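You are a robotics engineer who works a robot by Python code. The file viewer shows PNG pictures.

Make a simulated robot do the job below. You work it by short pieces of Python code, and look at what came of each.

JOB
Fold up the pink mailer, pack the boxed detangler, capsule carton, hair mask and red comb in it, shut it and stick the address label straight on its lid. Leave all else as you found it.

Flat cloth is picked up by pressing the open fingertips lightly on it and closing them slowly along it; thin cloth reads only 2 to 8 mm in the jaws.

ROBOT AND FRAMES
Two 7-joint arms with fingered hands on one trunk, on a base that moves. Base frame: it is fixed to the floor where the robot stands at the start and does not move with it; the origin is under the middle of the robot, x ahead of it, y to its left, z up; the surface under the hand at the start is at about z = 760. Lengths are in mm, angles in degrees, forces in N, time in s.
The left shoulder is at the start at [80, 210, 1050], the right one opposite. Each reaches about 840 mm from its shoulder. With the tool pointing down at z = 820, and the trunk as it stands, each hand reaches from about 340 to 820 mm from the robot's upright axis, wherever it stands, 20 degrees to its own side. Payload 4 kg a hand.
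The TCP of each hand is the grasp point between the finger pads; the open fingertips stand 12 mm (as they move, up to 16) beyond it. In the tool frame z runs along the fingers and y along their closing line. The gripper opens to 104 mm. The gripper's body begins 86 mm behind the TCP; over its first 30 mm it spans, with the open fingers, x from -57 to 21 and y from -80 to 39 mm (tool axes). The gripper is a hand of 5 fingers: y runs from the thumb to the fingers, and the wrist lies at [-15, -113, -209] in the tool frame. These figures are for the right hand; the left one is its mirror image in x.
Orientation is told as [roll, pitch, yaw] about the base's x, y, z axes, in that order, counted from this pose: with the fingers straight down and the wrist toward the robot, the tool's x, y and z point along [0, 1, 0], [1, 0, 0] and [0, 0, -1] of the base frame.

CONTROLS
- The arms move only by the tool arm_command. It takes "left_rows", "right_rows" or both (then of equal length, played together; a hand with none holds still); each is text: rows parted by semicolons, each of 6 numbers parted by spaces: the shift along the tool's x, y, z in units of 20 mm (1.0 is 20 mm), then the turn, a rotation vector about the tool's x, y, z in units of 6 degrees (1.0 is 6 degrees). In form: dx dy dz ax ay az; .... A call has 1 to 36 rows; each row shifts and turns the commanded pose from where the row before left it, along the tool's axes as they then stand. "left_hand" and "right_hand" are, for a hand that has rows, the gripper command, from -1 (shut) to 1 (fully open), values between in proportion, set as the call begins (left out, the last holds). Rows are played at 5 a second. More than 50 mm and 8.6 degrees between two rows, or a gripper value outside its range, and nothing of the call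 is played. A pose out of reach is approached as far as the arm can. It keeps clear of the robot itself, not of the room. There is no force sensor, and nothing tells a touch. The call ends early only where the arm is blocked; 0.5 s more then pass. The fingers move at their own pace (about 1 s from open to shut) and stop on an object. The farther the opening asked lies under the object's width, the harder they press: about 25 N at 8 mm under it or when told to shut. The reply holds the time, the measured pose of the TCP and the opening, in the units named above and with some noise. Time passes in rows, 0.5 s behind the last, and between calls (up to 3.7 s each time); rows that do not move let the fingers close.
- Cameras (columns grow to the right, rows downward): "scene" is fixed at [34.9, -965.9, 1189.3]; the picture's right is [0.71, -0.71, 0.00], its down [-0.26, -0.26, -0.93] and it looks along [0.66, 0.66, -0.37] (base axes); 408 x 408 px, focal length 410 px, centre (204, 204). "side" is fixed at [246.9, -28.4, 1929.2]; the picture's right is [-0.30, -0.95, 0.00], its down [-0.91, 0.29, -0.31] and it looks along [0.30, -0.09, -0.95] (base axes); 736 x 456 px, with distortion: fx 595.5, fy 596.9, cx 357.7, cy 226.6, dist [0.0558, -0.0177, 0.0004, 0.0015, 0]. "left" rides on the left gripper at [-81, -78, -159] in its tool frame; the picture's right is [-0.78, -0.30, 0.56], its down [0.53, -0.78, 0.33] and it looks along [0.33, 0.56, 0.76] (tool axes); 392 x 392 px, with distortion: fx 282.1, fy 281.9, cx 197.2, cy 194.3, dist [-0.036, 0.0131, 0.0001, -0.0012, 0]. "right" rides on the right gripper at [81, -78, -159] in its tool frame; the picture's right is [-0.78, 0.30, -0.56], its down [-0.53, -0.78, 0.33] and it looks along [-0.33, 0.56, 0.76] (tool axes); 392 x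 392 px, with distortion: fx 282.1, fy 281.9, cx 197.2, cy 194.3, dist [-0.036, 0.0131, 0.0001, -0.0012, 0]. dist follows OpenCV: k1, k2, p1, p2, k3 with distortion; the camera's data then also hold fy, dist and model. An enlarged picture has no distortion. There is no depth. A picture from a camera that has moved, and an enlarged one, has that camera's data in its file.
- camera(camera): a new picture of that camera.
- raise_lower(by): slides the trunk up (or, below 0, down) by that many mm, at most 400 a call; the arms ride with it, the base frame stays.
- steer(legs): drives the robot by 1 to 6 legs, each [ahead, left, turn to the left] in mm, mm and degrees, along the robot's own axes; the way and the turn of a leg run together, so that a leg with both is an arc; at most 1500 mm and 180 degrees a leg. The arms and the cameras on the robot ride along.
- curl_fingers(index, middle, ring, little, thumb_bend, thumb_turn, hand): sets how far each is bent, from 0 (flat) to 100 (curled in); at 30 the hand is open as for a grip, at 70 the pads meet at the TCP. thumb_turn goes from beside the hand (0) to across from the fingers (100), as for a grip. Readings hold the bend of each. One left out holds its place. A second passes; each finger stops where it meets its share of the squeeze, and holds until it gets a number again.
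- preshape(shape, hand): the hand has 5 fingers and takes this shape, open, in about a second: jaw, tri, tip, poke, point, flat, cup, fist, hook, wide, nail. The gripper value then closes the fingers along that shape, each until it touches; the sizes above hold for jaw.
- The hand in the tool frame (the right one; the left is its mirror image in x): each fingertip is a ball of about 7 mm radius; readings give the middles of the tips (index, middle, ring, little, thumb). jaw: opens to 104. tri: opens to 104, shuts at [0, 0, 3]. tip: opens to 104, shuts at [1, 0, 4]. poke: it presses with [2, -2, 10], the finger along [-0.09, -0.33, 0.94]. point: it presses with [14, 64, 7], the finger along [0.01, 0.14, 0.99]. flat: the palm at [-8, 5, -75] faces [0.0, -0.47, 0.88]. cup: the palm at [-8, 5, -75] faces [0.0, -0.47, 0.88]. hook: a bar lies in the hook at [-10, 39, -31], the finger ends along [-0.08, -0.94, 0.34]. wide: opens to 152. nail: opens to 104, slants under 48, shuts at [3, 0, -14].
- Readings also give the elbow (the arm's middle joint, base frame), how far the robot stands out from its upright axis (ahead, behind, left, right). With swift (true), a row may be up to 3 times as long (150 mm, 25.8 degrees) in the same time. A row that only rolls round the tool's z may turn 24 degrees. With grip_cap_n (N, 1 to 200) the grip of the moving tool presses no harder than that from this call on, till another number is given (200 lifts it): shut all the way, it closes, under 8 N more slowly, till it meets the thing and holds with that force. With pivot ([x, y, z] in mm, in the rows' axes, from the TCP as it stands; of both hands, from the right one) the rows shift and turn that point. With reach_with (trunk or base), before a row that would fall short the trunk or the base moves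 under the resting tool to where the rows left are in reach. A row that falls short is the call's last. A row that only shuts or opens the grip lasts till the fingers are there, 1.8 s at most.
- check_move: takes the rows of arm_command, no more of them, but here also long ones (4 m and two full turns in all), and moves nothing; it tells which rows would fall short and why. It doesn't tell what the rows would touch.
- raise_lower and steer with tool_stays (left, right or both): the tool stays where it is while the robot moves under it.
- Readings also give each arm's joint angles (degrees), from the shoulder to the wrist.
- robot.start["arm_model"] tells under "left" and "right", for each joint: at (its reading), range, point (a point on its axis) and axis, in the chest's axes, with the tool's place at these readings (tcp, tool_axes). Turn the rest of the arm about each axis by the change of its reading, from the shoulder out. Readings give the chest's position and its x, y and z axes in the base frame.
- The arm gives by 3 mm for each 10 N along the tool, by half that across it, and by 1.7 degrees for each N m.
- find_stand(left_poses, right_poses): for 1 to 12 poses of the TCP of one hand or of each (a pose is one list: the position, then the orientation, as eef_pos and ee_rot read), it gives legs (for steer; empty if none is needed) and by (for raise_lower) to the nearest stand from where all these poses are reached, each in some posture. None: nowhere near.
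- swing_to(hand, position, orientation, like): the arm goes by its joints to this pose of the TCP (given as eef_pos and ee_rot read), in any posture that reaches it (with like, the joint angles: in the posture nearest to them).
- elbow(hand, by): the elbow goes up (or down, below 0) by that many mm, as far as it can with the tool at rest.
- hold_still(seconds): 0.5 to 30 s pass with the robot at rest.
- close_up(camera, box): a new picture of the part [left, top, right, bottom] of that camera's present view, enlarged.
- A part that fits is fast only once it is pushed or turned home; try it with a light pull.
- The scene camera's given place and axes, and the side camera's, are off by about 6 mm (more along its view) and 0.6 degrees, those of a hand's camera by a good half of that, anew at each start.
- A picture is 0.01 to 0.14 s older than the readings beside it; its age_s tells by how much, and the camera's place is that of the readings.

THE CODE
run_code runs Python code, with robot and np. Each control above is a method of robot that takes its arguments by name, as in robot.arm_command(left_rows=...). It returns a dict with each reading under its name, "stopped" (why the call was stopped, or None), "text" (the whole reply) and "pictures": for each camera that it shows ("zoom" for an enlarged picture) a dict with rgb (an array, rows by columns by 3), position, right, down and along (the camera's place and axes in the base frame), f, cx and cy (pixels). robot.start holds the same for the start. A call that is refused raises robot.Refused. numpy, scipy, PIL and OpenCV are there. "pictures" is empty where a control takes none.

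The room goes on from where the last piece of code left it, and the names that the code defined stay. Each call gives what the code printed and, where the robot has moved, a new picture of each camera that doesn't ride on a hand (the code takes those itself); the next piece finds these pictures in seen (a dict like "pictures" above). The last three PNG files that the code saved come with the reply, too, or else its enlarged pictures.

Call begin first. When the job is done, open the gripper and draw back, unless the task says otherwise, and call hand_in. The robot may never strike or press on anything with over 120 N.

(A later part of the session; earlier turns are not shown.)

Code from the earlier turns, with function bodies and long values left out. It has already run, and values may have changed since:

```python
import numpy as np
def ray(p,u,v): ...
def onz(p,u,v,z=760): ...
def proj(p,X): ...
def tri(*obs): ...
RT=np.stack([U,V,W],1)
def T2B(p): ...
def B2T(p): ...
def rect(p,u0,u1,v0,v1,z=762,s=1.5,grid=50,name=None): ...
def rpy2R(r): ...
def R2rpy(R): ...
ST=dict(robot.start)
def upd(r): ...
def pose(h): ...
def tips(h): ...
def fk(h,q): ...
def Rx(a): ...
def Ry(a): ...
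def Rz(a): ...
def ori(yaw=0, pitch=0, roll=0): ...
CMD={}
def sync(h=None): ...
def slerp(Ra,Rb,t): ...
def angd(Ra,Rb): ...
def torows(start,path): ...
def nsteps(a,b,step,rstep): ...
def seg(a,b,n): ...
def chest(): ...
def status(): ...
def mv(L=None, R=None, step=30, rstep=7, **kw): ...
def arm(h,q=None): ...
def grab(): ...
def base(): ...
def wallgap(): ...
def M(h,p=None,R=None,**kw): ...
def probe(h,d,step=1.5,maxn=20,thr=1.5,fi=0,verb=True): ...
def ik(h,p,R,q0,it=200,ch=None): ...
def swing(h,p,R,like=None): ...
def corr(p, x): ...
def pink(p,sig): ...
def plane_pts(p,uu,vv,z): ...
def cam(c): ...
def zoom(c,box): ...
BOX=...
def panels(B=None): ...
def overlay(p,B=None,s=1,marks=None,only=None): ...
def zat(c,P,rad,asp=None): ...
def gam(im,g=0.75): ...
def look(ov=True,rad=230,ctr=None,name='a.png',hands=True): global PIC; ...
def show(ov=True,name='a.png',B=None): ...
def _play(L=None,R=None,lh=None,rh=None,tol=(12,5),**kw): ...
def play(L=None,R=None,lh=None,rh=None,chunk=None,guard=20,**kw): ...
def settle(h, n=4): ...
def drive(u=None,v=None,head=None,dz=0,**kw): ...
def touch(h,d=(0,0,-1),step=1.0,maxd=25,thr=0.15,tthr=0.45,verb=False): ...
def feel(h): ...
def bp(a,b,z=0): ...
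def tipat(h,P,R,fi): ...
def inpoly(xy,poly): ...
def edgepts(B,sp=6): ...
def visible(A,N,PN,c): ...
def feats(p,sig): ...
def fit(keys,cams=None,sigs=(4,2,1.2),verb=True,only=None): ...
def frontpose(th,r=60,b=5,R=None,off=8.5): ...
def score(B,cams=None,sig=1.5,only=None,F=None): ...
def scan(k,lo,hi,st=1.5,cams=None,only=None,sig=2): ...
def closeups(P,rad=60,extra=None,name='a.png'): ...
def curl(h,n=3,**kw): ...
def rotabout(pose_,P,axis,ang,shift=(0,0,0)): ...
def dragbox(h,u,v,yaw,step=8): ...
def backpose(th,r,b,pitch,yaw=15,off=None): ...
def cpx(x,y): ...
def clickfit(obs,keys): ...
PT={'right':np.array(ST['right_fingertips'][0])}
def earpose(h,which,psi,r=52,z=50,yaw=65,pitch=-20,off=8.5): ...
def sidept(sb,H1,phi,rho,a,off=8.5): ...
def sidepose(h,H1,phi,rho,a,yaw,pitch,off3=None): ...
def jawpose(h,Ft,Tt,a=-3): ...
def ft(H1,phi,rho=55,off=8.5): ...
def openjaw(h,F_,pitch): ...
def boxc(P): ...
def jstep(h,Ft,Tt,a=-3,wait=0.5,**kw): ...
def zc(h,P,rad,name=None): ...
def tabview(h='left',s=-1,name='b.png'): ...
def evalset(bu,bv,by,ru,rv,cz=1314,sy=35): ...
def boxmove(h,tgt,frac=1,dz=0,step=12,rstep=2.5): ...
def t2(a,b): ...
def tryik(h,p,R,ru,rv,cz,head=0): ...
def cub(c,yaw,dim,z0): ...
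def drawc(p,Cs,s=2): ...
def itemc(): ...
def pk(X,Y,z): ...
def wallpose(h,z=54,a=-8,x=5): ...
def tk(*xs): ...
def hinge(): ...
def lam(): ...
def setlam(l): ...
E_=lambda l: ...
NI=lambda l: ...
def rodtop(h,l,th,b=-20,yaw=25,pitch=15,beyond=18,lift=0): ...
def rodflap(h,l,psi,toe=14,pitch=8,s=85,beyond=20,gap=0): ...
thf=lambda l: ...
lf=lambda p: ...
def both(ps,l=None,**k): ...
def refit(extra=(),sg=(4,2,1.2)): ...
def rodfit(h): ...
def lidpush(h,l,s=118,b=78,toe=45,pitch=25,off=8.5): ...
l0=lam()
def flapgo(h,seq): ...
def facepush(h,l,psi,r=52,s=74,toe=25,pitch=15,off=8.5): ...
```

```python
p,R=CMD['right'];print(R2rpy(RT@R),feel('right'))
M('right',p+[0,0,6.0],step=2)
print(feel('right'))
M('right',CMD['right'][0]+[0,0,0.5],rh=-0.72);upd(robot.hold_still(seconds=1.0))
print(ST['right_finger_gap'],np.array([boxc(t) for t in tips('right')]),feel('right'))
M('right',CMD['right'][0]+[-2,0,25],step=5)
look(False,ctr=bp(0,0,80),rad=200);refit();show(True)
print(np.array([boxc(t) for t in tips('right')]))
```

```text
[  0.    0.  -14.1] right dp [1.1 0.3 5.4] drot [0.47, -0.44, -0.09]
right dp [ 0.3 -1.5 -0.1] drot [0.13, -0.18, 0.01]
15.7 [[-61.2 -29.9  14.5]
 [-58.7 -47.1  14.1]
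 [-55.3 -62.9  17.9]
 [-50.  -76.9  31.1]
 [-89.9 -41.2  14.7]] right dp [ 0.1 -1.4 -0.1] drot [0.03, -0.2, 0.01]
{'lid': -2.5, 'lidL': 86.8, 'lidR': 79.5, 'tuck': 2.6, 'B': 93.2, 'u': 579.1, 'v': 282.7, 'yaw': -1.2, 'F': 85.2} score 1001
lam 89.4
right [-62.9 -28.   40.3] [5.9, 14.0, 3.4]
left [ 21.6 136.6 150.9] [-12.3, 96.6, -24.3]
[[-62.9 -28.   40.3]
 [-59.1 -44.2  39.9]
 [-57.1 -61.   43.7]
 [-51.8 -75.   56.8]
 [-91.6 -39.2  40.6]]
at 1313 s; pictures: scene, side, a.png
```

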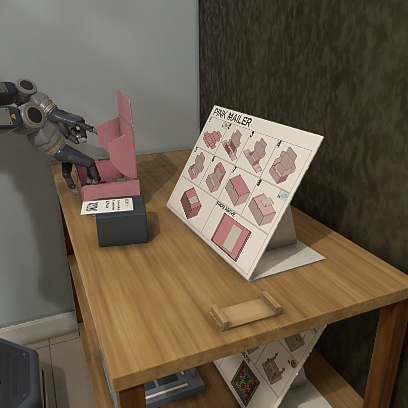

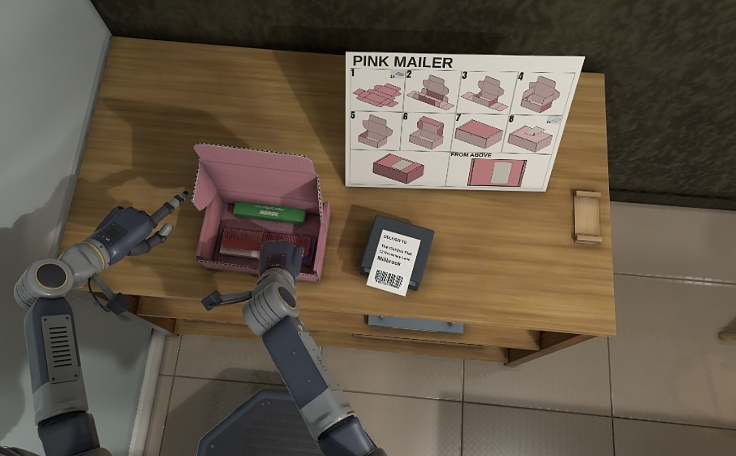

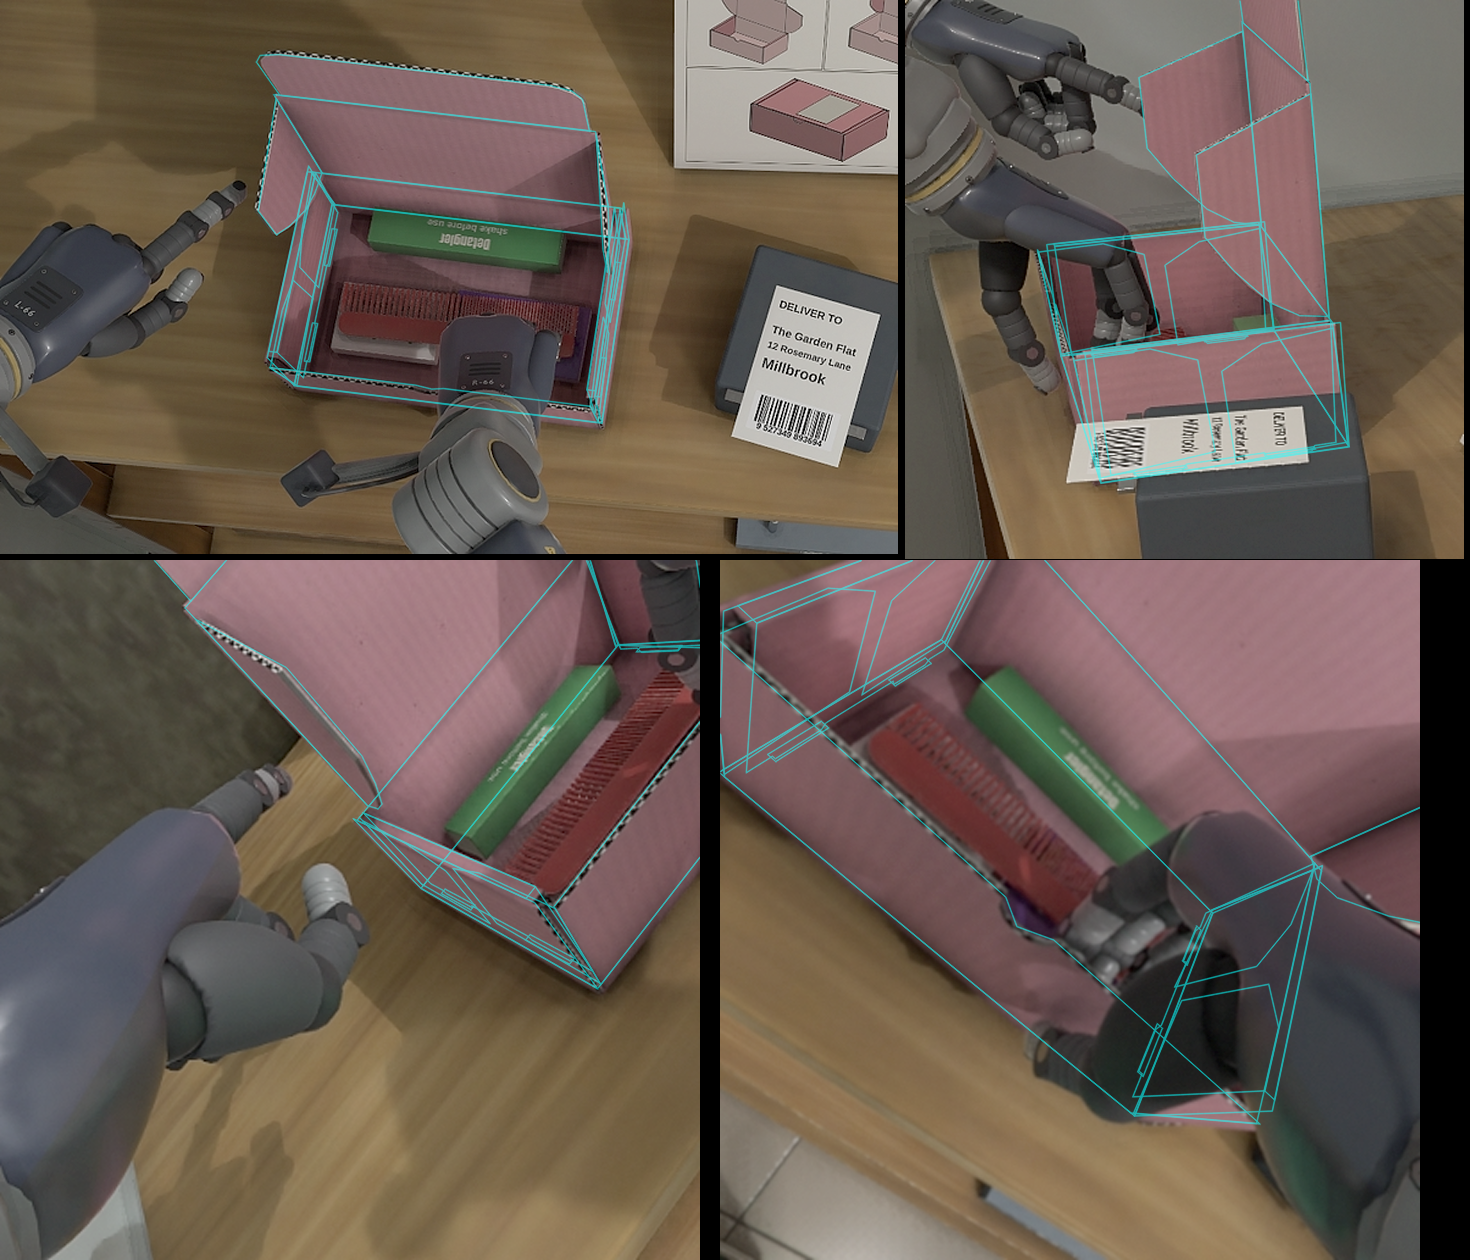

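```python
M('right',CMD['right'][0]+[-4,0,70],step=10)
M('right',CMD['right'][0]+[-30,-60,50],step=25)
upd(robot.preshape(shape='point',hand='right'));curl('right',index=0)
PT['right']=np.array([12.3,96.5,-25.]);PT['left']=np.array([-12.3,96.5,-25.])
tg=facepush('right',lam(),62,r=54,off=10,toe=26,s=76)
pre=(tg[0]+[-50,-10,10],tg[1])
M('right',*pre,step=25,rstep=6);M('right',*tg,step=12)
status()
look(False,ctr=bp(20,0,110),rad=200);refit();show(True)
```

```text
right [0.0, 100.0, 100.0, 99.0, 99.0, 87.0] [[12.0, 95.6, -24.8], [-10.7, -6.9, -57.0], [-25.2, -9.5, -63.0], [-37.1, -9.1, -66.0], [18.5, 30.8, -25.4]]
left p [531.9 469.8 863. ] err [ 0.3 -1.4 -1.1] 0.2 elb [ 118.7  435.4 1033.1] q [-15  -1  39  88  47 -58 -67] gap 50.6
right p [526.7  94.5 868.5] err [-0.3 -1.5  2.1] 0.2 elb [  80.1   -9.2 1044.9] q [-42 -10  38  94  32 -39 -34] gap 50.6
{'lid': -3.6, 'lidL': 86.0, 'lidR': 80.7, 'tuck': 3.2, 'B': 93.9, 'u': 579.3, 'v': 281.8, 'yaw': -1.1, 'F': 84.9} score 1051
lam 89.7
right [  23.  -139.9  157. ] [12.0, 95.6, -24.8]
left [ 21.4 137.1 151. ] [-12.3, 96.6, -24.3]
at 1324 s; pictures: scene, side, a.png
```

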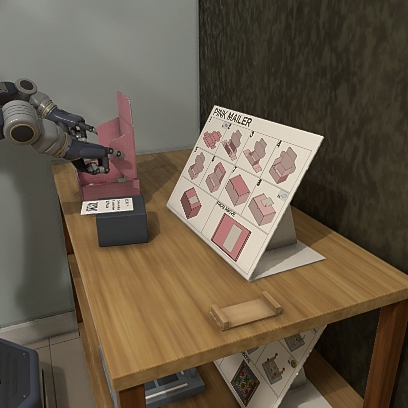

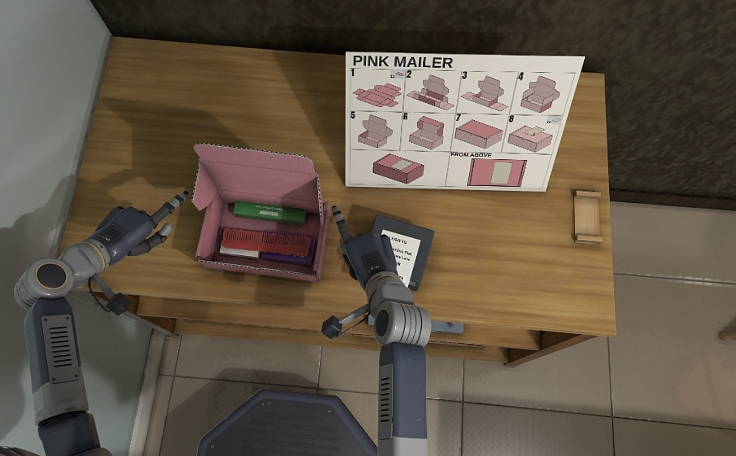

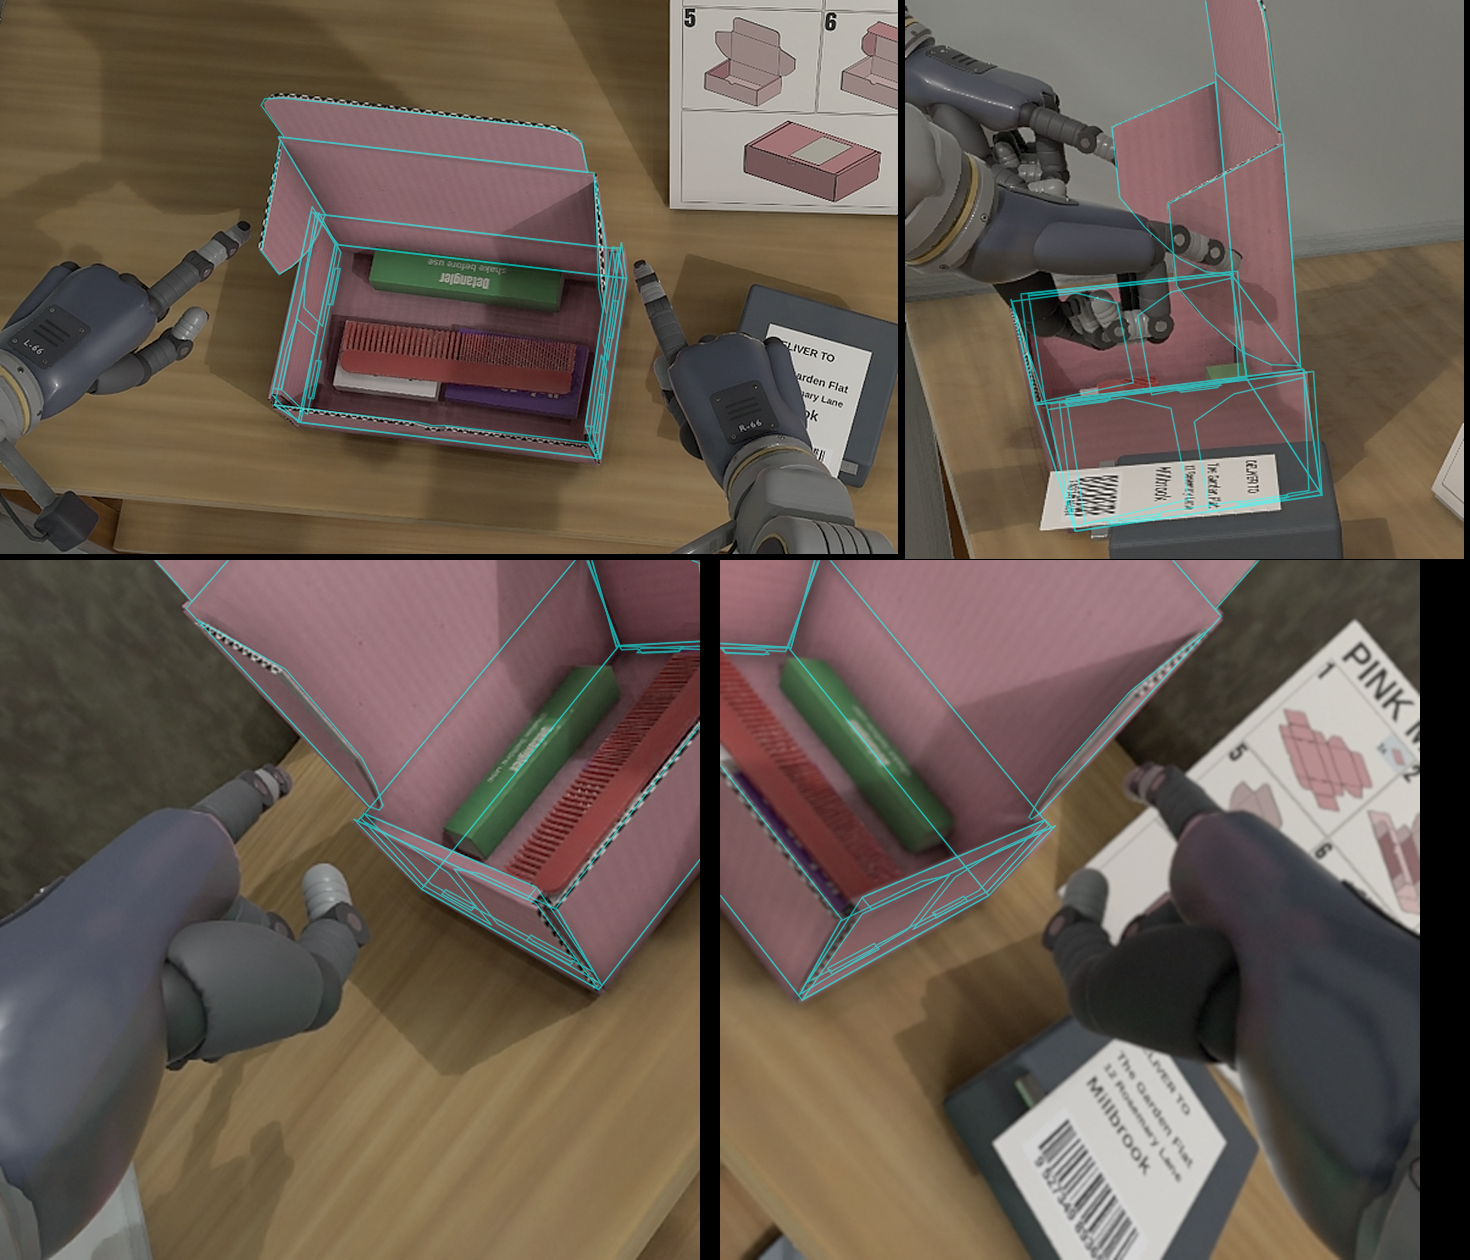

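```python
l0=89.5
for pl,pr,toe in [(84,78,28),(95,91,30),(105,103,33),(114,114,36),(121,124,38)]:
    mv(L=facepush('left',l0,pl,r=54,toe=toe,s=76),R=facepush('right',l0,pr,r=54,toe=toe,s=76),step=4,rstep=2.5)
BOX['lidL']=120;BOX['lidR']=122
look(False,ctr=bp(20,0,110),rad=200);refit();show(True,name='b.png')
for psi,toe in [(110,36),(95,32),(80,28),(68,26)]:
    mv(L=facepush('left',l0,psi,r=54,toe=toe,s=76,off=9.5),R=facepush('right',l0,psi,r=54,toe=toe,s=76,off=9.5),step=6,rstep=2.5)
upd(robot.hold_still(seconds=1))
BOX['lidL']=87;BOX['lidR']=87
look(False,ctr=bp(20,0,110),rad=200);refit();show(True)
```

```text
{'lid': -4.4, 'lidL': 112.8, 'lidR': 129.3, 'tuck': -1.9, 'B': 91.6, 'u': 587.8, 'v': 279.3, 'yaw': -3.0, 'F': 87.5} score 1238
lam 92.8
right [  8.2 -70.  163.7] [21.1, 100.8, -32.1]
left [  1.6  81.  159.9] [-18.4, 99.5, -28.2]
{'lid': -7.1, 'lidL': 77.8, 'lidR': 67.0, 'tuck': 3.0, 'B': 91.8, 'u': 594.5, 'v': 276.1, 'yaw': -2.0, 'F': 87.3} score 1051
lam 95.3
right [  17.4 -133.9  161.2] [8.8, 100.3, -30.0]
left [ 20.9 138.1 159.8] [-9.3, 99.2, -29.0]
at 1337 s; pictures: scene, side, b.png, a.png
```

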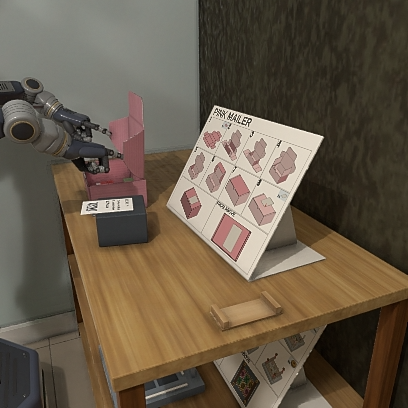

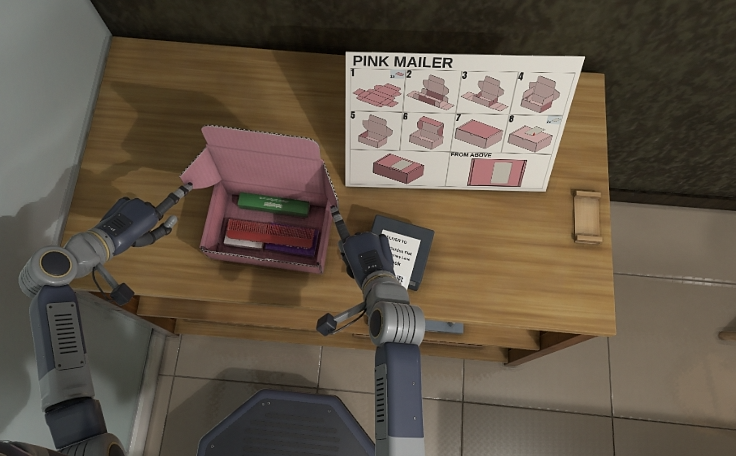

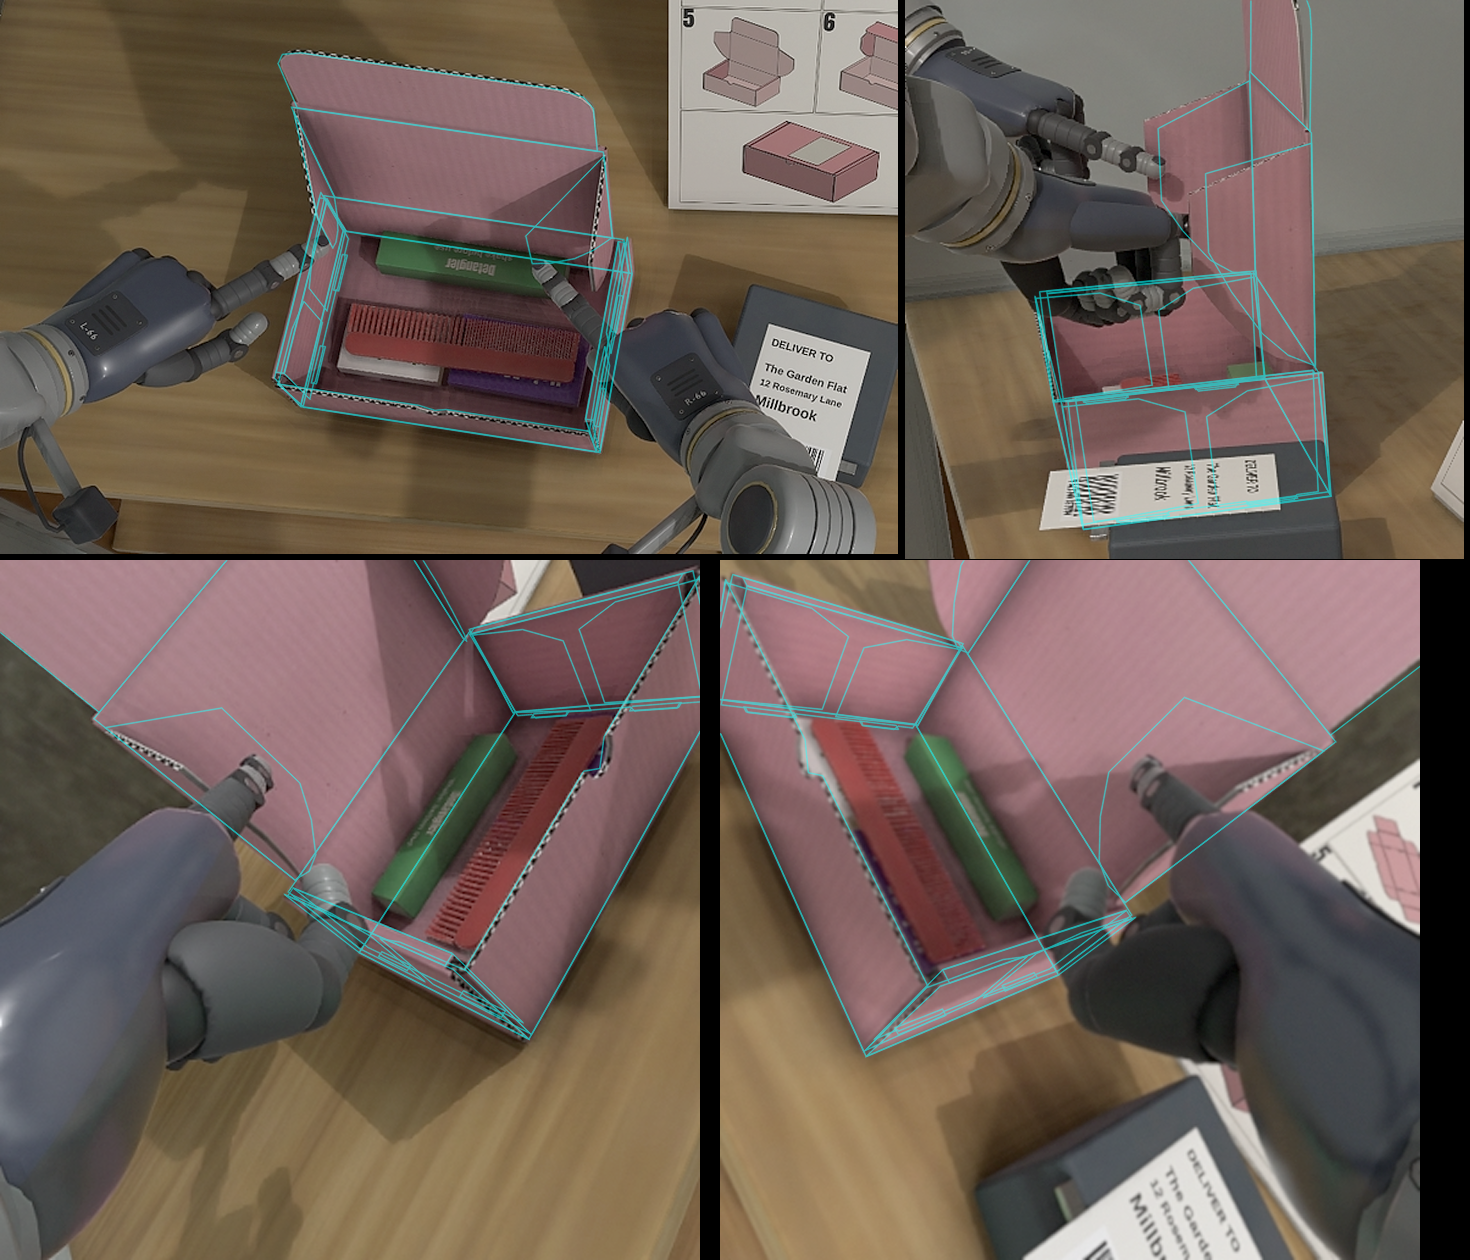

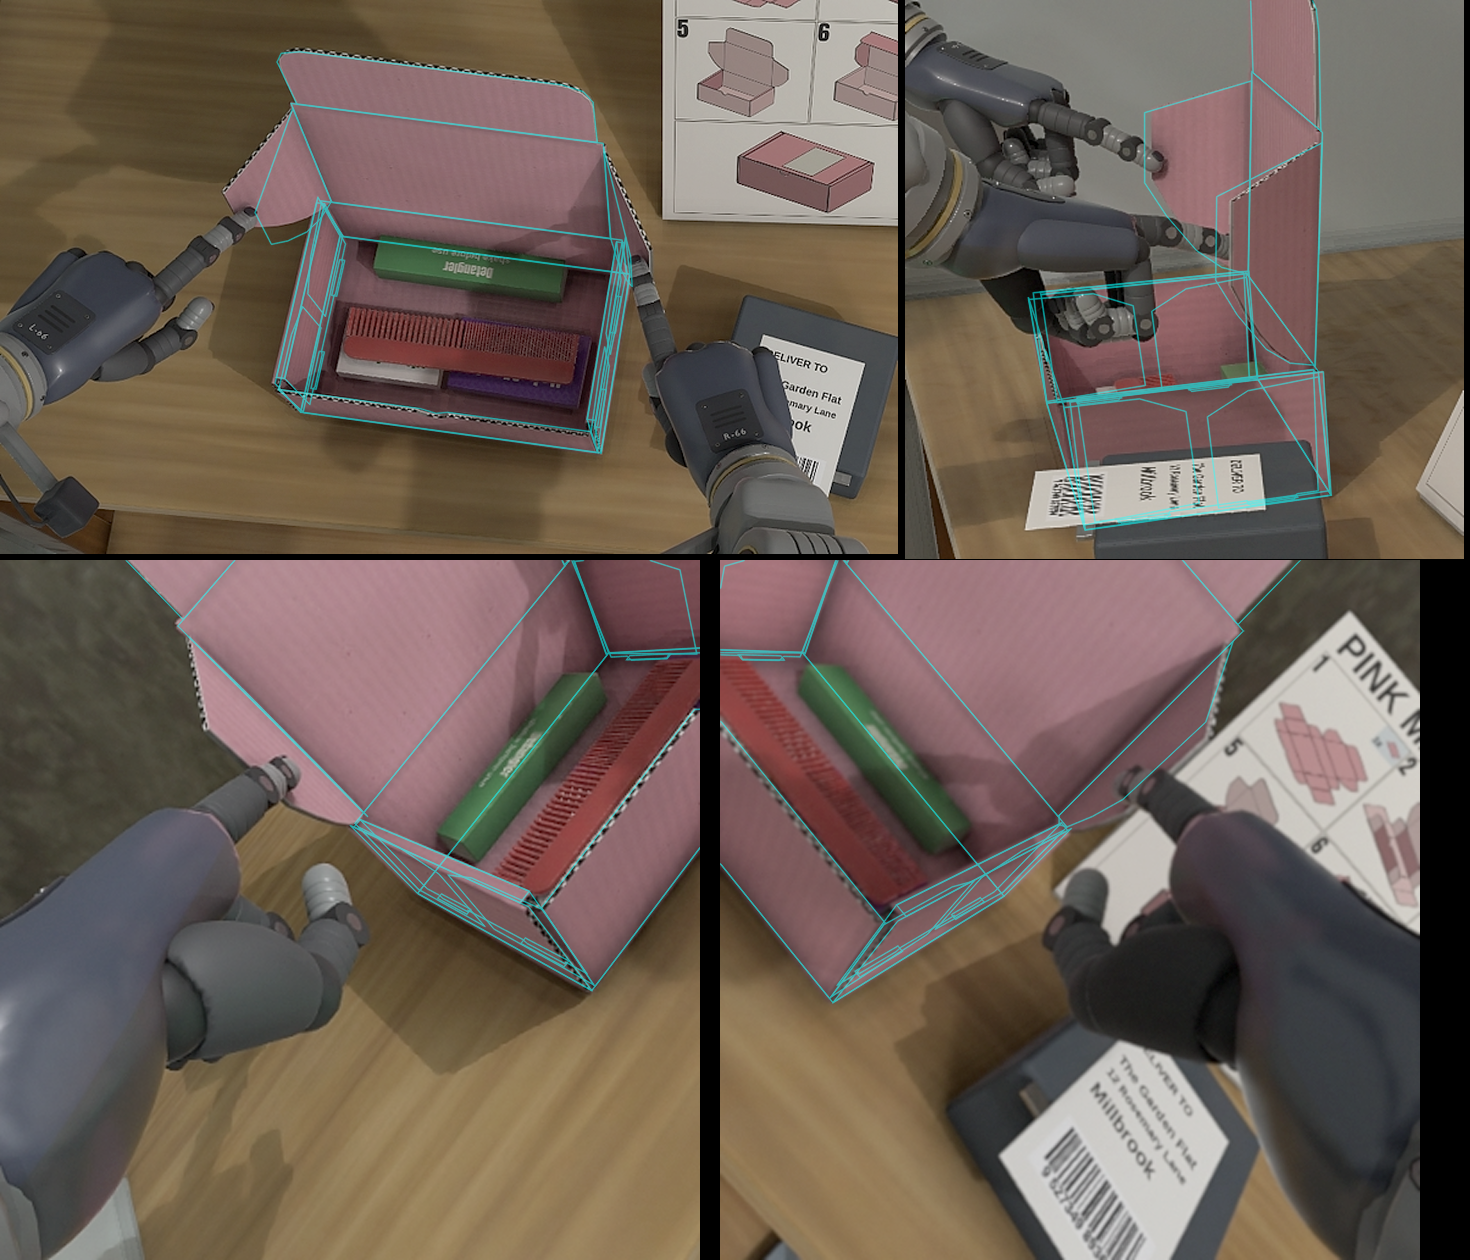

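```python
d=Rz(BOX['yaw'])
mv(L=(CMD['left'][0]+d@[-22,-8,0],None),R=(CMD['right'][0]+d@[-22,8,0],None),step=6)
mv(L=(CMD['left'][0]+d@[-45,0,10],None),R=(CMD['right'][0]+d@[-45,0,10],None),step=12)
upd(robot.hold_still(seconds=1))
look(False,ctr=bp(20,0,130),rad=210);scan('lidL',30,100);scan('lidR',30,100);refit();show(True)
```

```text
lidL [(67.5, 128), (81.0, 97), (33.0, 58)]
lidR [(69.0, 114), (81.0, 110), (93.0, 95)]
{'lid': -4.4, 'lidL': 66.5, 'lidR': 69.0, 'tuck': 3.2, 'B': 91.8, 'u': 596.4, 'v': 276.2, 'yaw': -2.3, 'F': 88.1} score 1424
lam 92.6
right [ -53.8 -124.2  167.7] [11.5, 95.7, -25.4]
left [-51.9 128.2 164.1] [-10.7, 95.5, -24.6]
at 1343 s; pictures: scene, side, a.png
```

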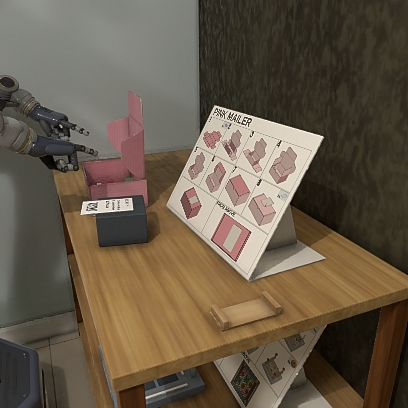

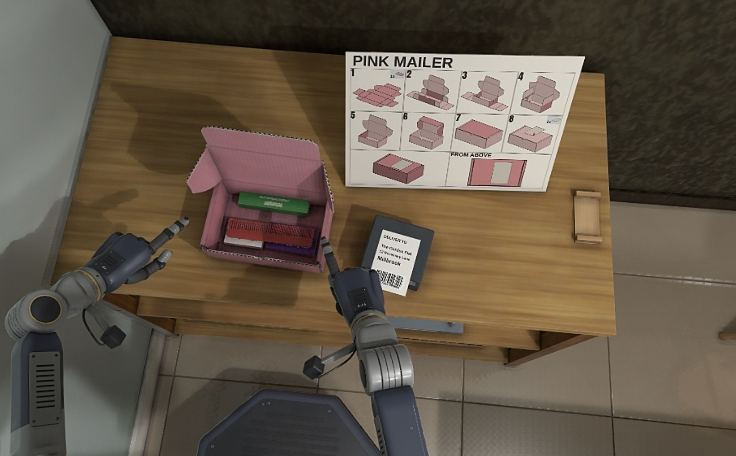

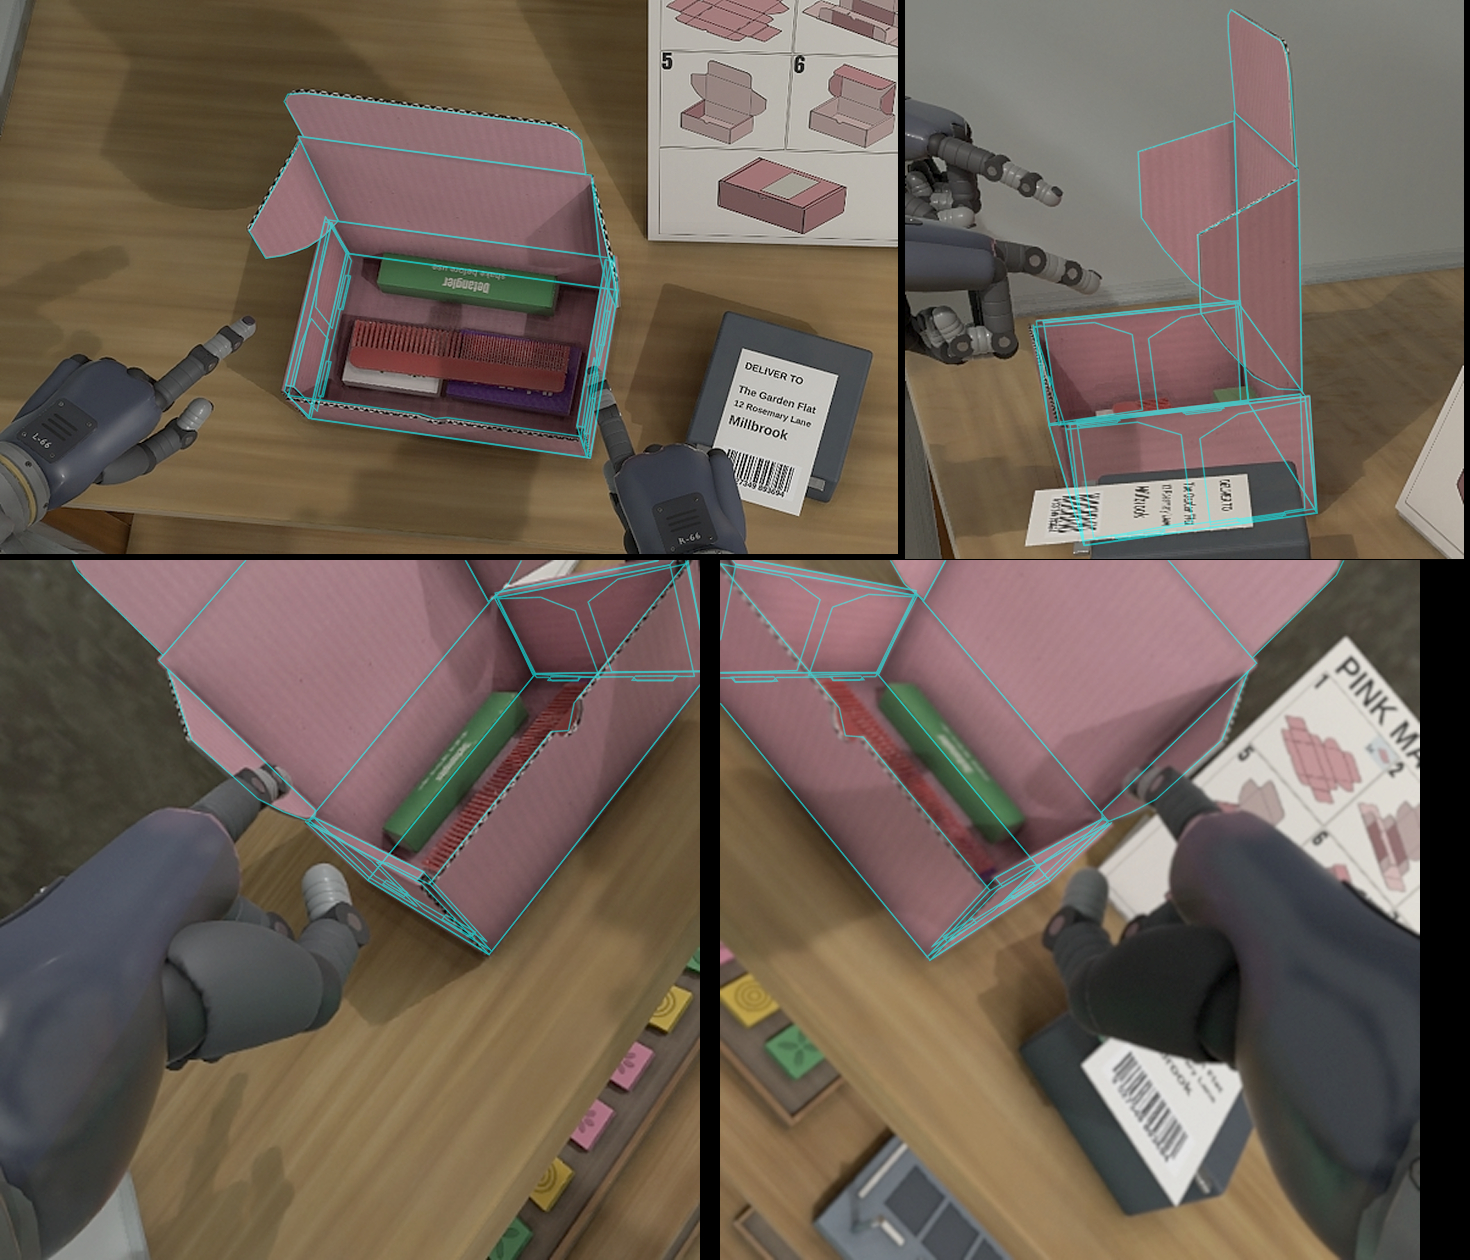

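```python
PT['right']=np.array([12.,96,-25.]);PT['left']=np.array([-12.,96,-25.])
l0=lam()
sup=lidpush('right',84,s=102,b=35,toe=20,pitch=42,off=8.5)
top=rodtop('left',l0,3,b=40,yaw=-25,pitch=0,beyond=22,lift=12)
b,hd=base();cz=ST['chest position'][2]
print(tryik('right',*sup,b[0],b[1],cz),tryik('left',*top,b[0],b[1],cz))
preL=(top[0]+Rz(BOX['yaw'])@[-110,30,15],top[1]);preR=(sup[0]+Rz(BOX['yaw'])@[-90,-25,0],sup[1])
mv(L=preL,R=preR,step=20,rstep=5)
mv(L=(top[0]+[0,0,12],top[1]),R=(sup[0]+Rz(BOX['yaw'])@[-6,0,0],sup[1]),step=14)
mv(L=top,R=sup,step=6)
status();print(wallgap())
look(False,ctr=bp(20,0,180),rad=210);refit();show(True)
```

```text
([-33, 1, 11, 66, 20, 12, -19], np.float64(0.3)) ([18, 35, -31, 88, 26, -82, -9], np.float64(0.0))
left p [ 621.1  357.6 1031.8] err [-1.1 -1.2  0.7] 0.2 elb [ 279.   377.  1076.9] q [-23  34  27  90   4 -89 -31] gap 50.6
right p [596.9 210.5 859.7] err [-0.5 -0.7  1.9] 0.4 elb [ 122.7   17.3 1033.4] q [  7   0 -31  68  27  12 -25] gap 50.7
226.08454563900204
{'lid': -4.1, 'lidL': 67.5, 'lidR': 68.4, 'tuck': 3.0, 'B': 91.8, 'u': 597.1, 'v': 277.0, 'yaw': -2.2, 'F': 86.8} score 1108
lam 92.4
right [ 49.1 -36.9 182.3] [11.5, 95.7, -25.4]
left [102.7  29.3 296.7] [-12.2, 96.3, -25.1]
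at 1350 s; pictures: scene, side, a.png
```

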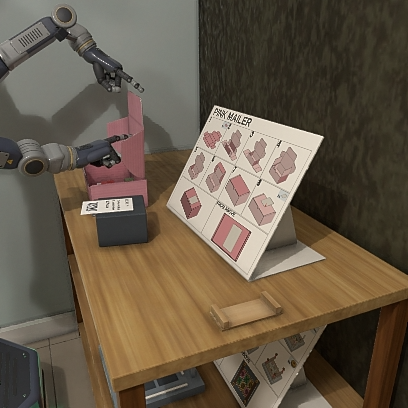

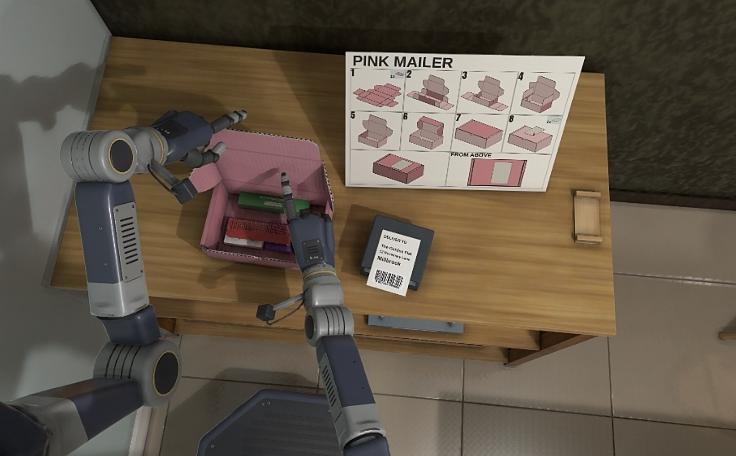

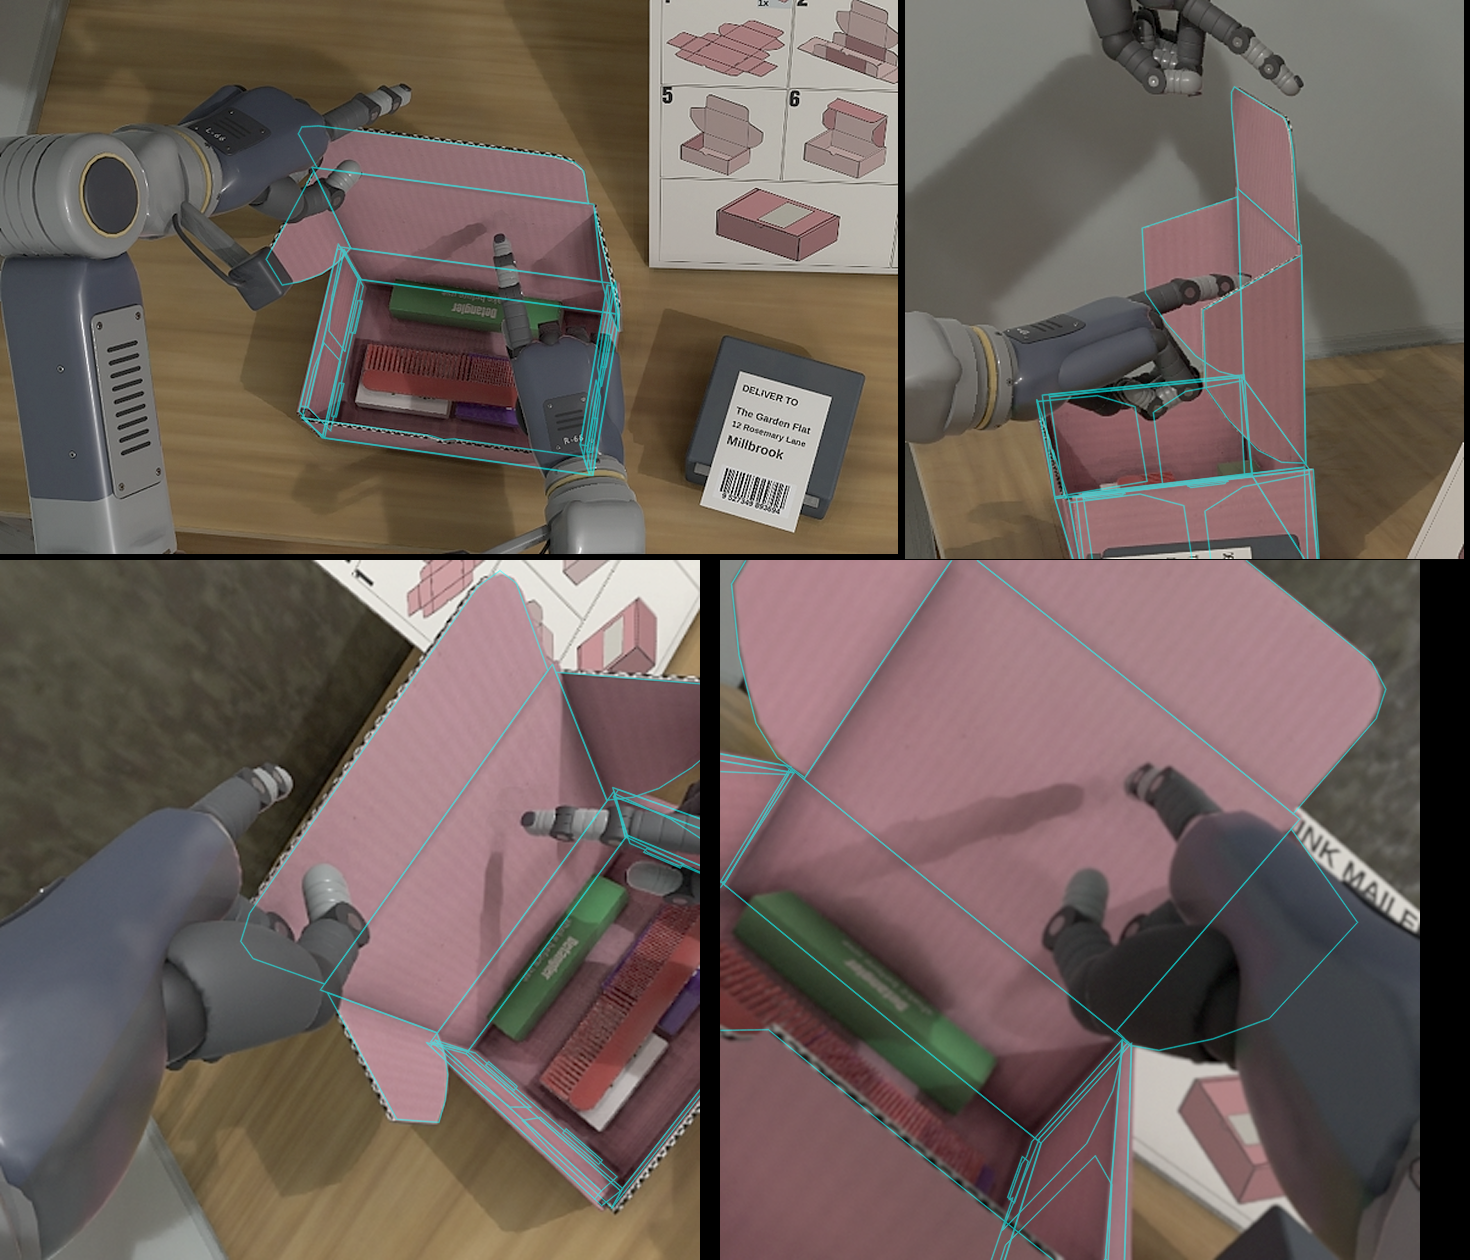

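```python
for l,th,lift,pt in [(92.4,3,1,0),(89,5,-1,1),(86,8,-1,2),(84,14,-1,3),(84,22,-1,4),(84,32,-1,5),(84,42,-1,5),(84,50,-1,5)]:
    M('left',*rodtop('left',l,th,b=40,yaw=-25,pitch=pt,beyond=24,lift=lift),step=4,rstep=2)
print(feel('left'),feel('right'))
setlam(84);BOX['tuck']=50
look(False,ctr=bp(20,0,180),rad=210);scan('tuck',10,80);refit();show(True)
```

```text
left dp [-1.1 -0.8  0.5] drot [-0.27, -0.31, -0.08] right dp [-0.4 -0.1  1.2] drot [-0.32, -0.21, -0.03]
tuck [(71.5, 63), (43.0, 53), (55.0, 44)]
{'lid': -8.3, 'lidL': 74.8, 'lidR': 86.6, 'tuck': 73.1, 'B': 96.8, 'u': 614.5, 'v': 270.2, 'yaw': 19.1, 'F': 82.0} score 945
lam 91.5
right [ 19.8 -37.9 177. ] [13.1, 93.5, -21.1]
left [ 11.1  28.  258.5] [-17.5, 99.1, -28.2]
at 1360 s; pictures: scene, side, a.png
```

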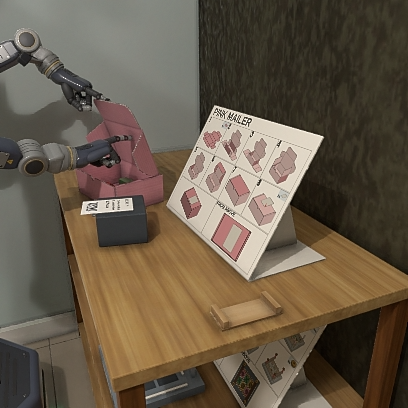

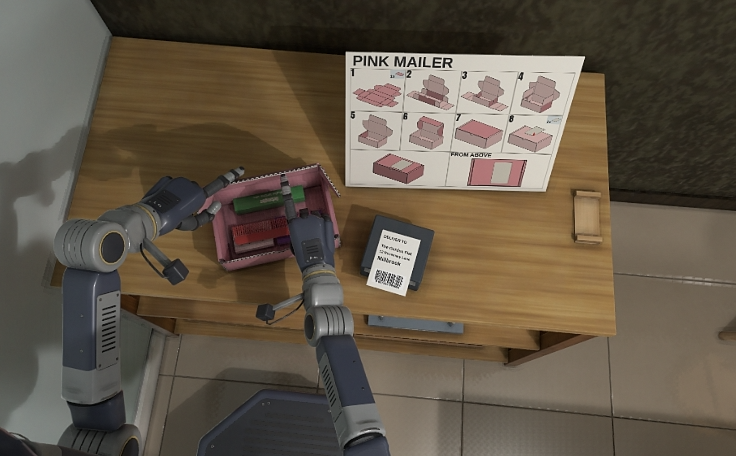

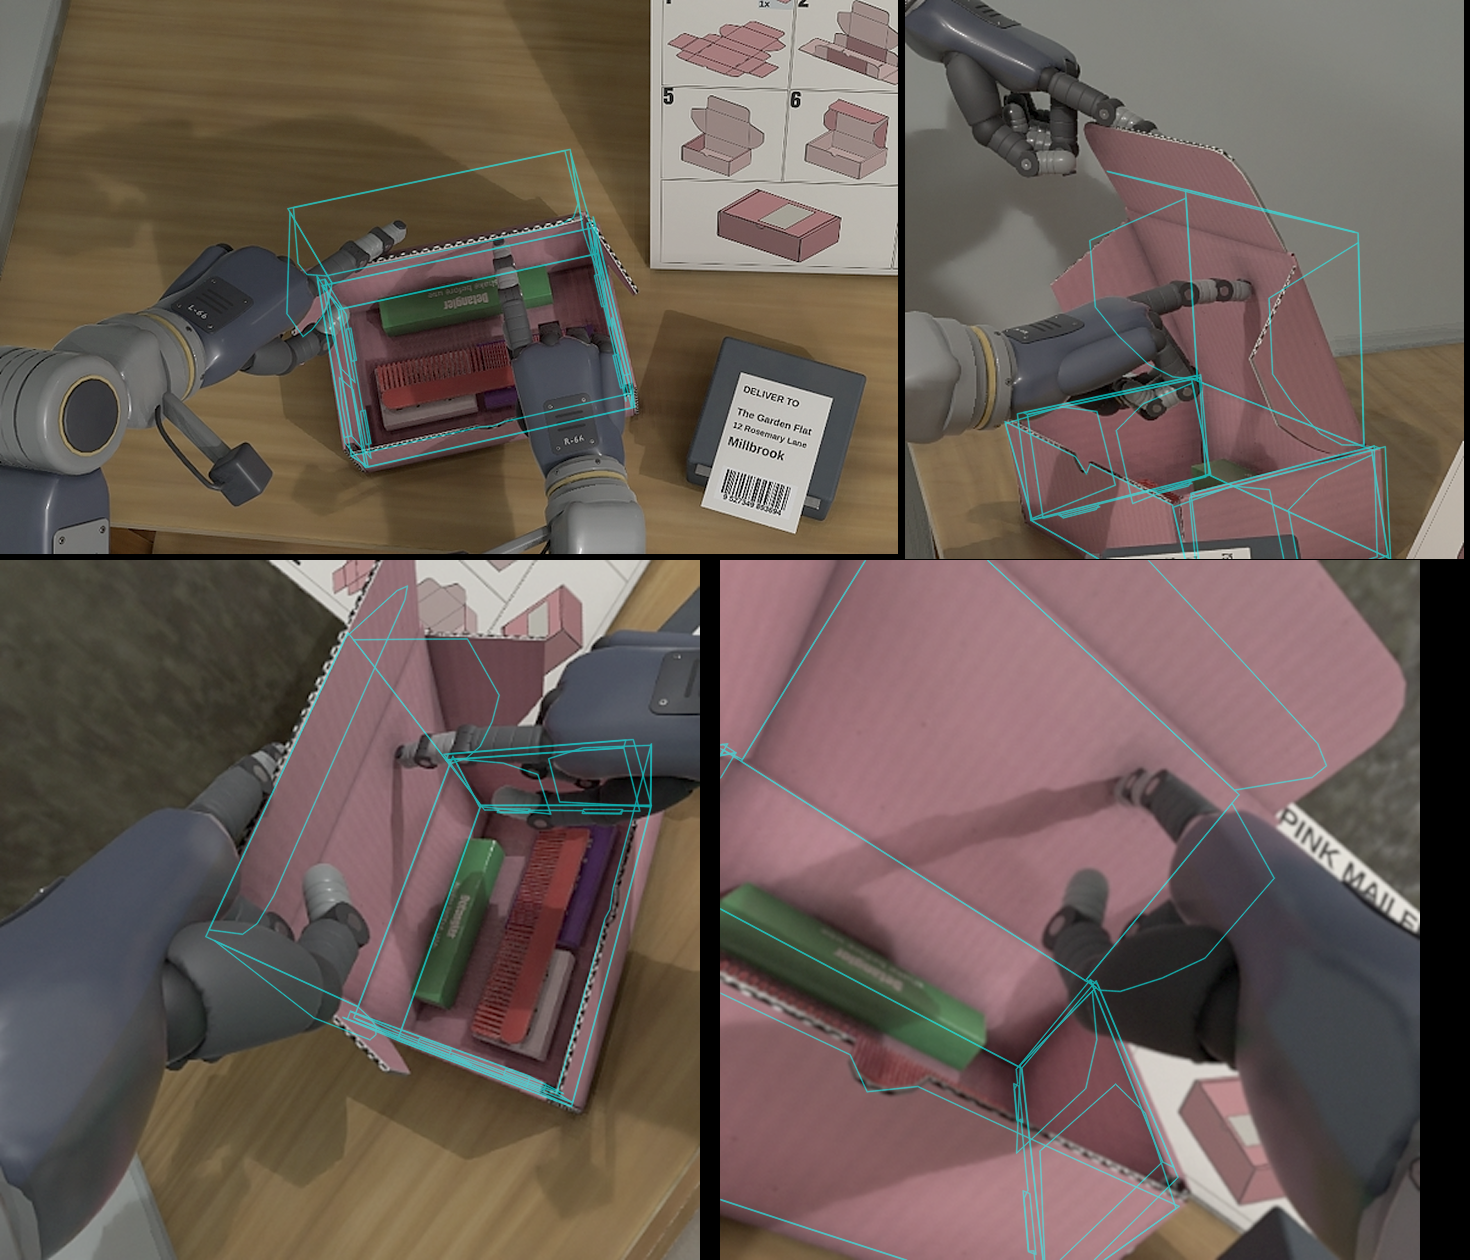

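```python
setlam(68);BOX['tuck']=12;BOX['lidL']=55;BOX['lidR']=55
scan('lid',5,35,only=['lid']);scan('tuck',0,40);scan('lidL',20,90);scan('lidR',20,90);refit();show(True,name='b.png')
M('left',CMD['left'][0]+[25,8,45],step=5)
M('left',CMD['left'][0]+[0,0,25],step=10)
look(False,ctr=bp(20,0,150),rad=220);scan('lid',-10,35,only=['lid']);scan('tuck',-5,40);scan('lidL',20,90);scan('lidR',20,90);refit();show(True)
```

```text
lid [(23.0, 164), (14.0, 155), (32.0, 129)]
tuck [(37.5, 94), (19.5, 90), (13.5, 81)]
lidL [(77.0, 74), (84.5, 74), (53.0, 71)]
lidR [(87.5, 59), (54.5, 56), (63.5, 50)]
{'lid': 28.6, 'lidL': 75.7, 'lidR': 86.6, 'tuck': 54.8, 'B': 92.4, 'u': 609.8, 'v': 268.0, 'yaw': 18.7, 'F': 85.8} score 913
lam 59.0
right [ 25.2 -37.2 177. ] [13.1, 93.5, -21.1]
left [ 16.2  28.6 258.5] [-17.5, 99.1, -28.2]
lid [(33.5, 132), (-10.0, 117), (-1.0, 114)]
tuck [(4.0, 103), (14.5, 100), (35.5, 89)]
lidL [(86.0, 68), (77.0, 59), (50.0, 51)]
lidR [(89.0, 77), (81.5, 70), (56.0, 48)]
{'lid': 35.5, 'lidL': 85.9, 'lidR': 102.9, 'tuck': -6.3, 'B': 91.2, 'u': 609.8, 'v': 268.8, 'yaw': 19.6, 'F': 87.6} score 952
lam 53.3
right [ 24.5 -39.7 180.7] [12.3, 96.2, -23.8]
left [ 44.6  32.8 323.8] [-10.6, 96.0, -23.8]
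at 1364 s; pictures: scene, side, b.png, a.png
```

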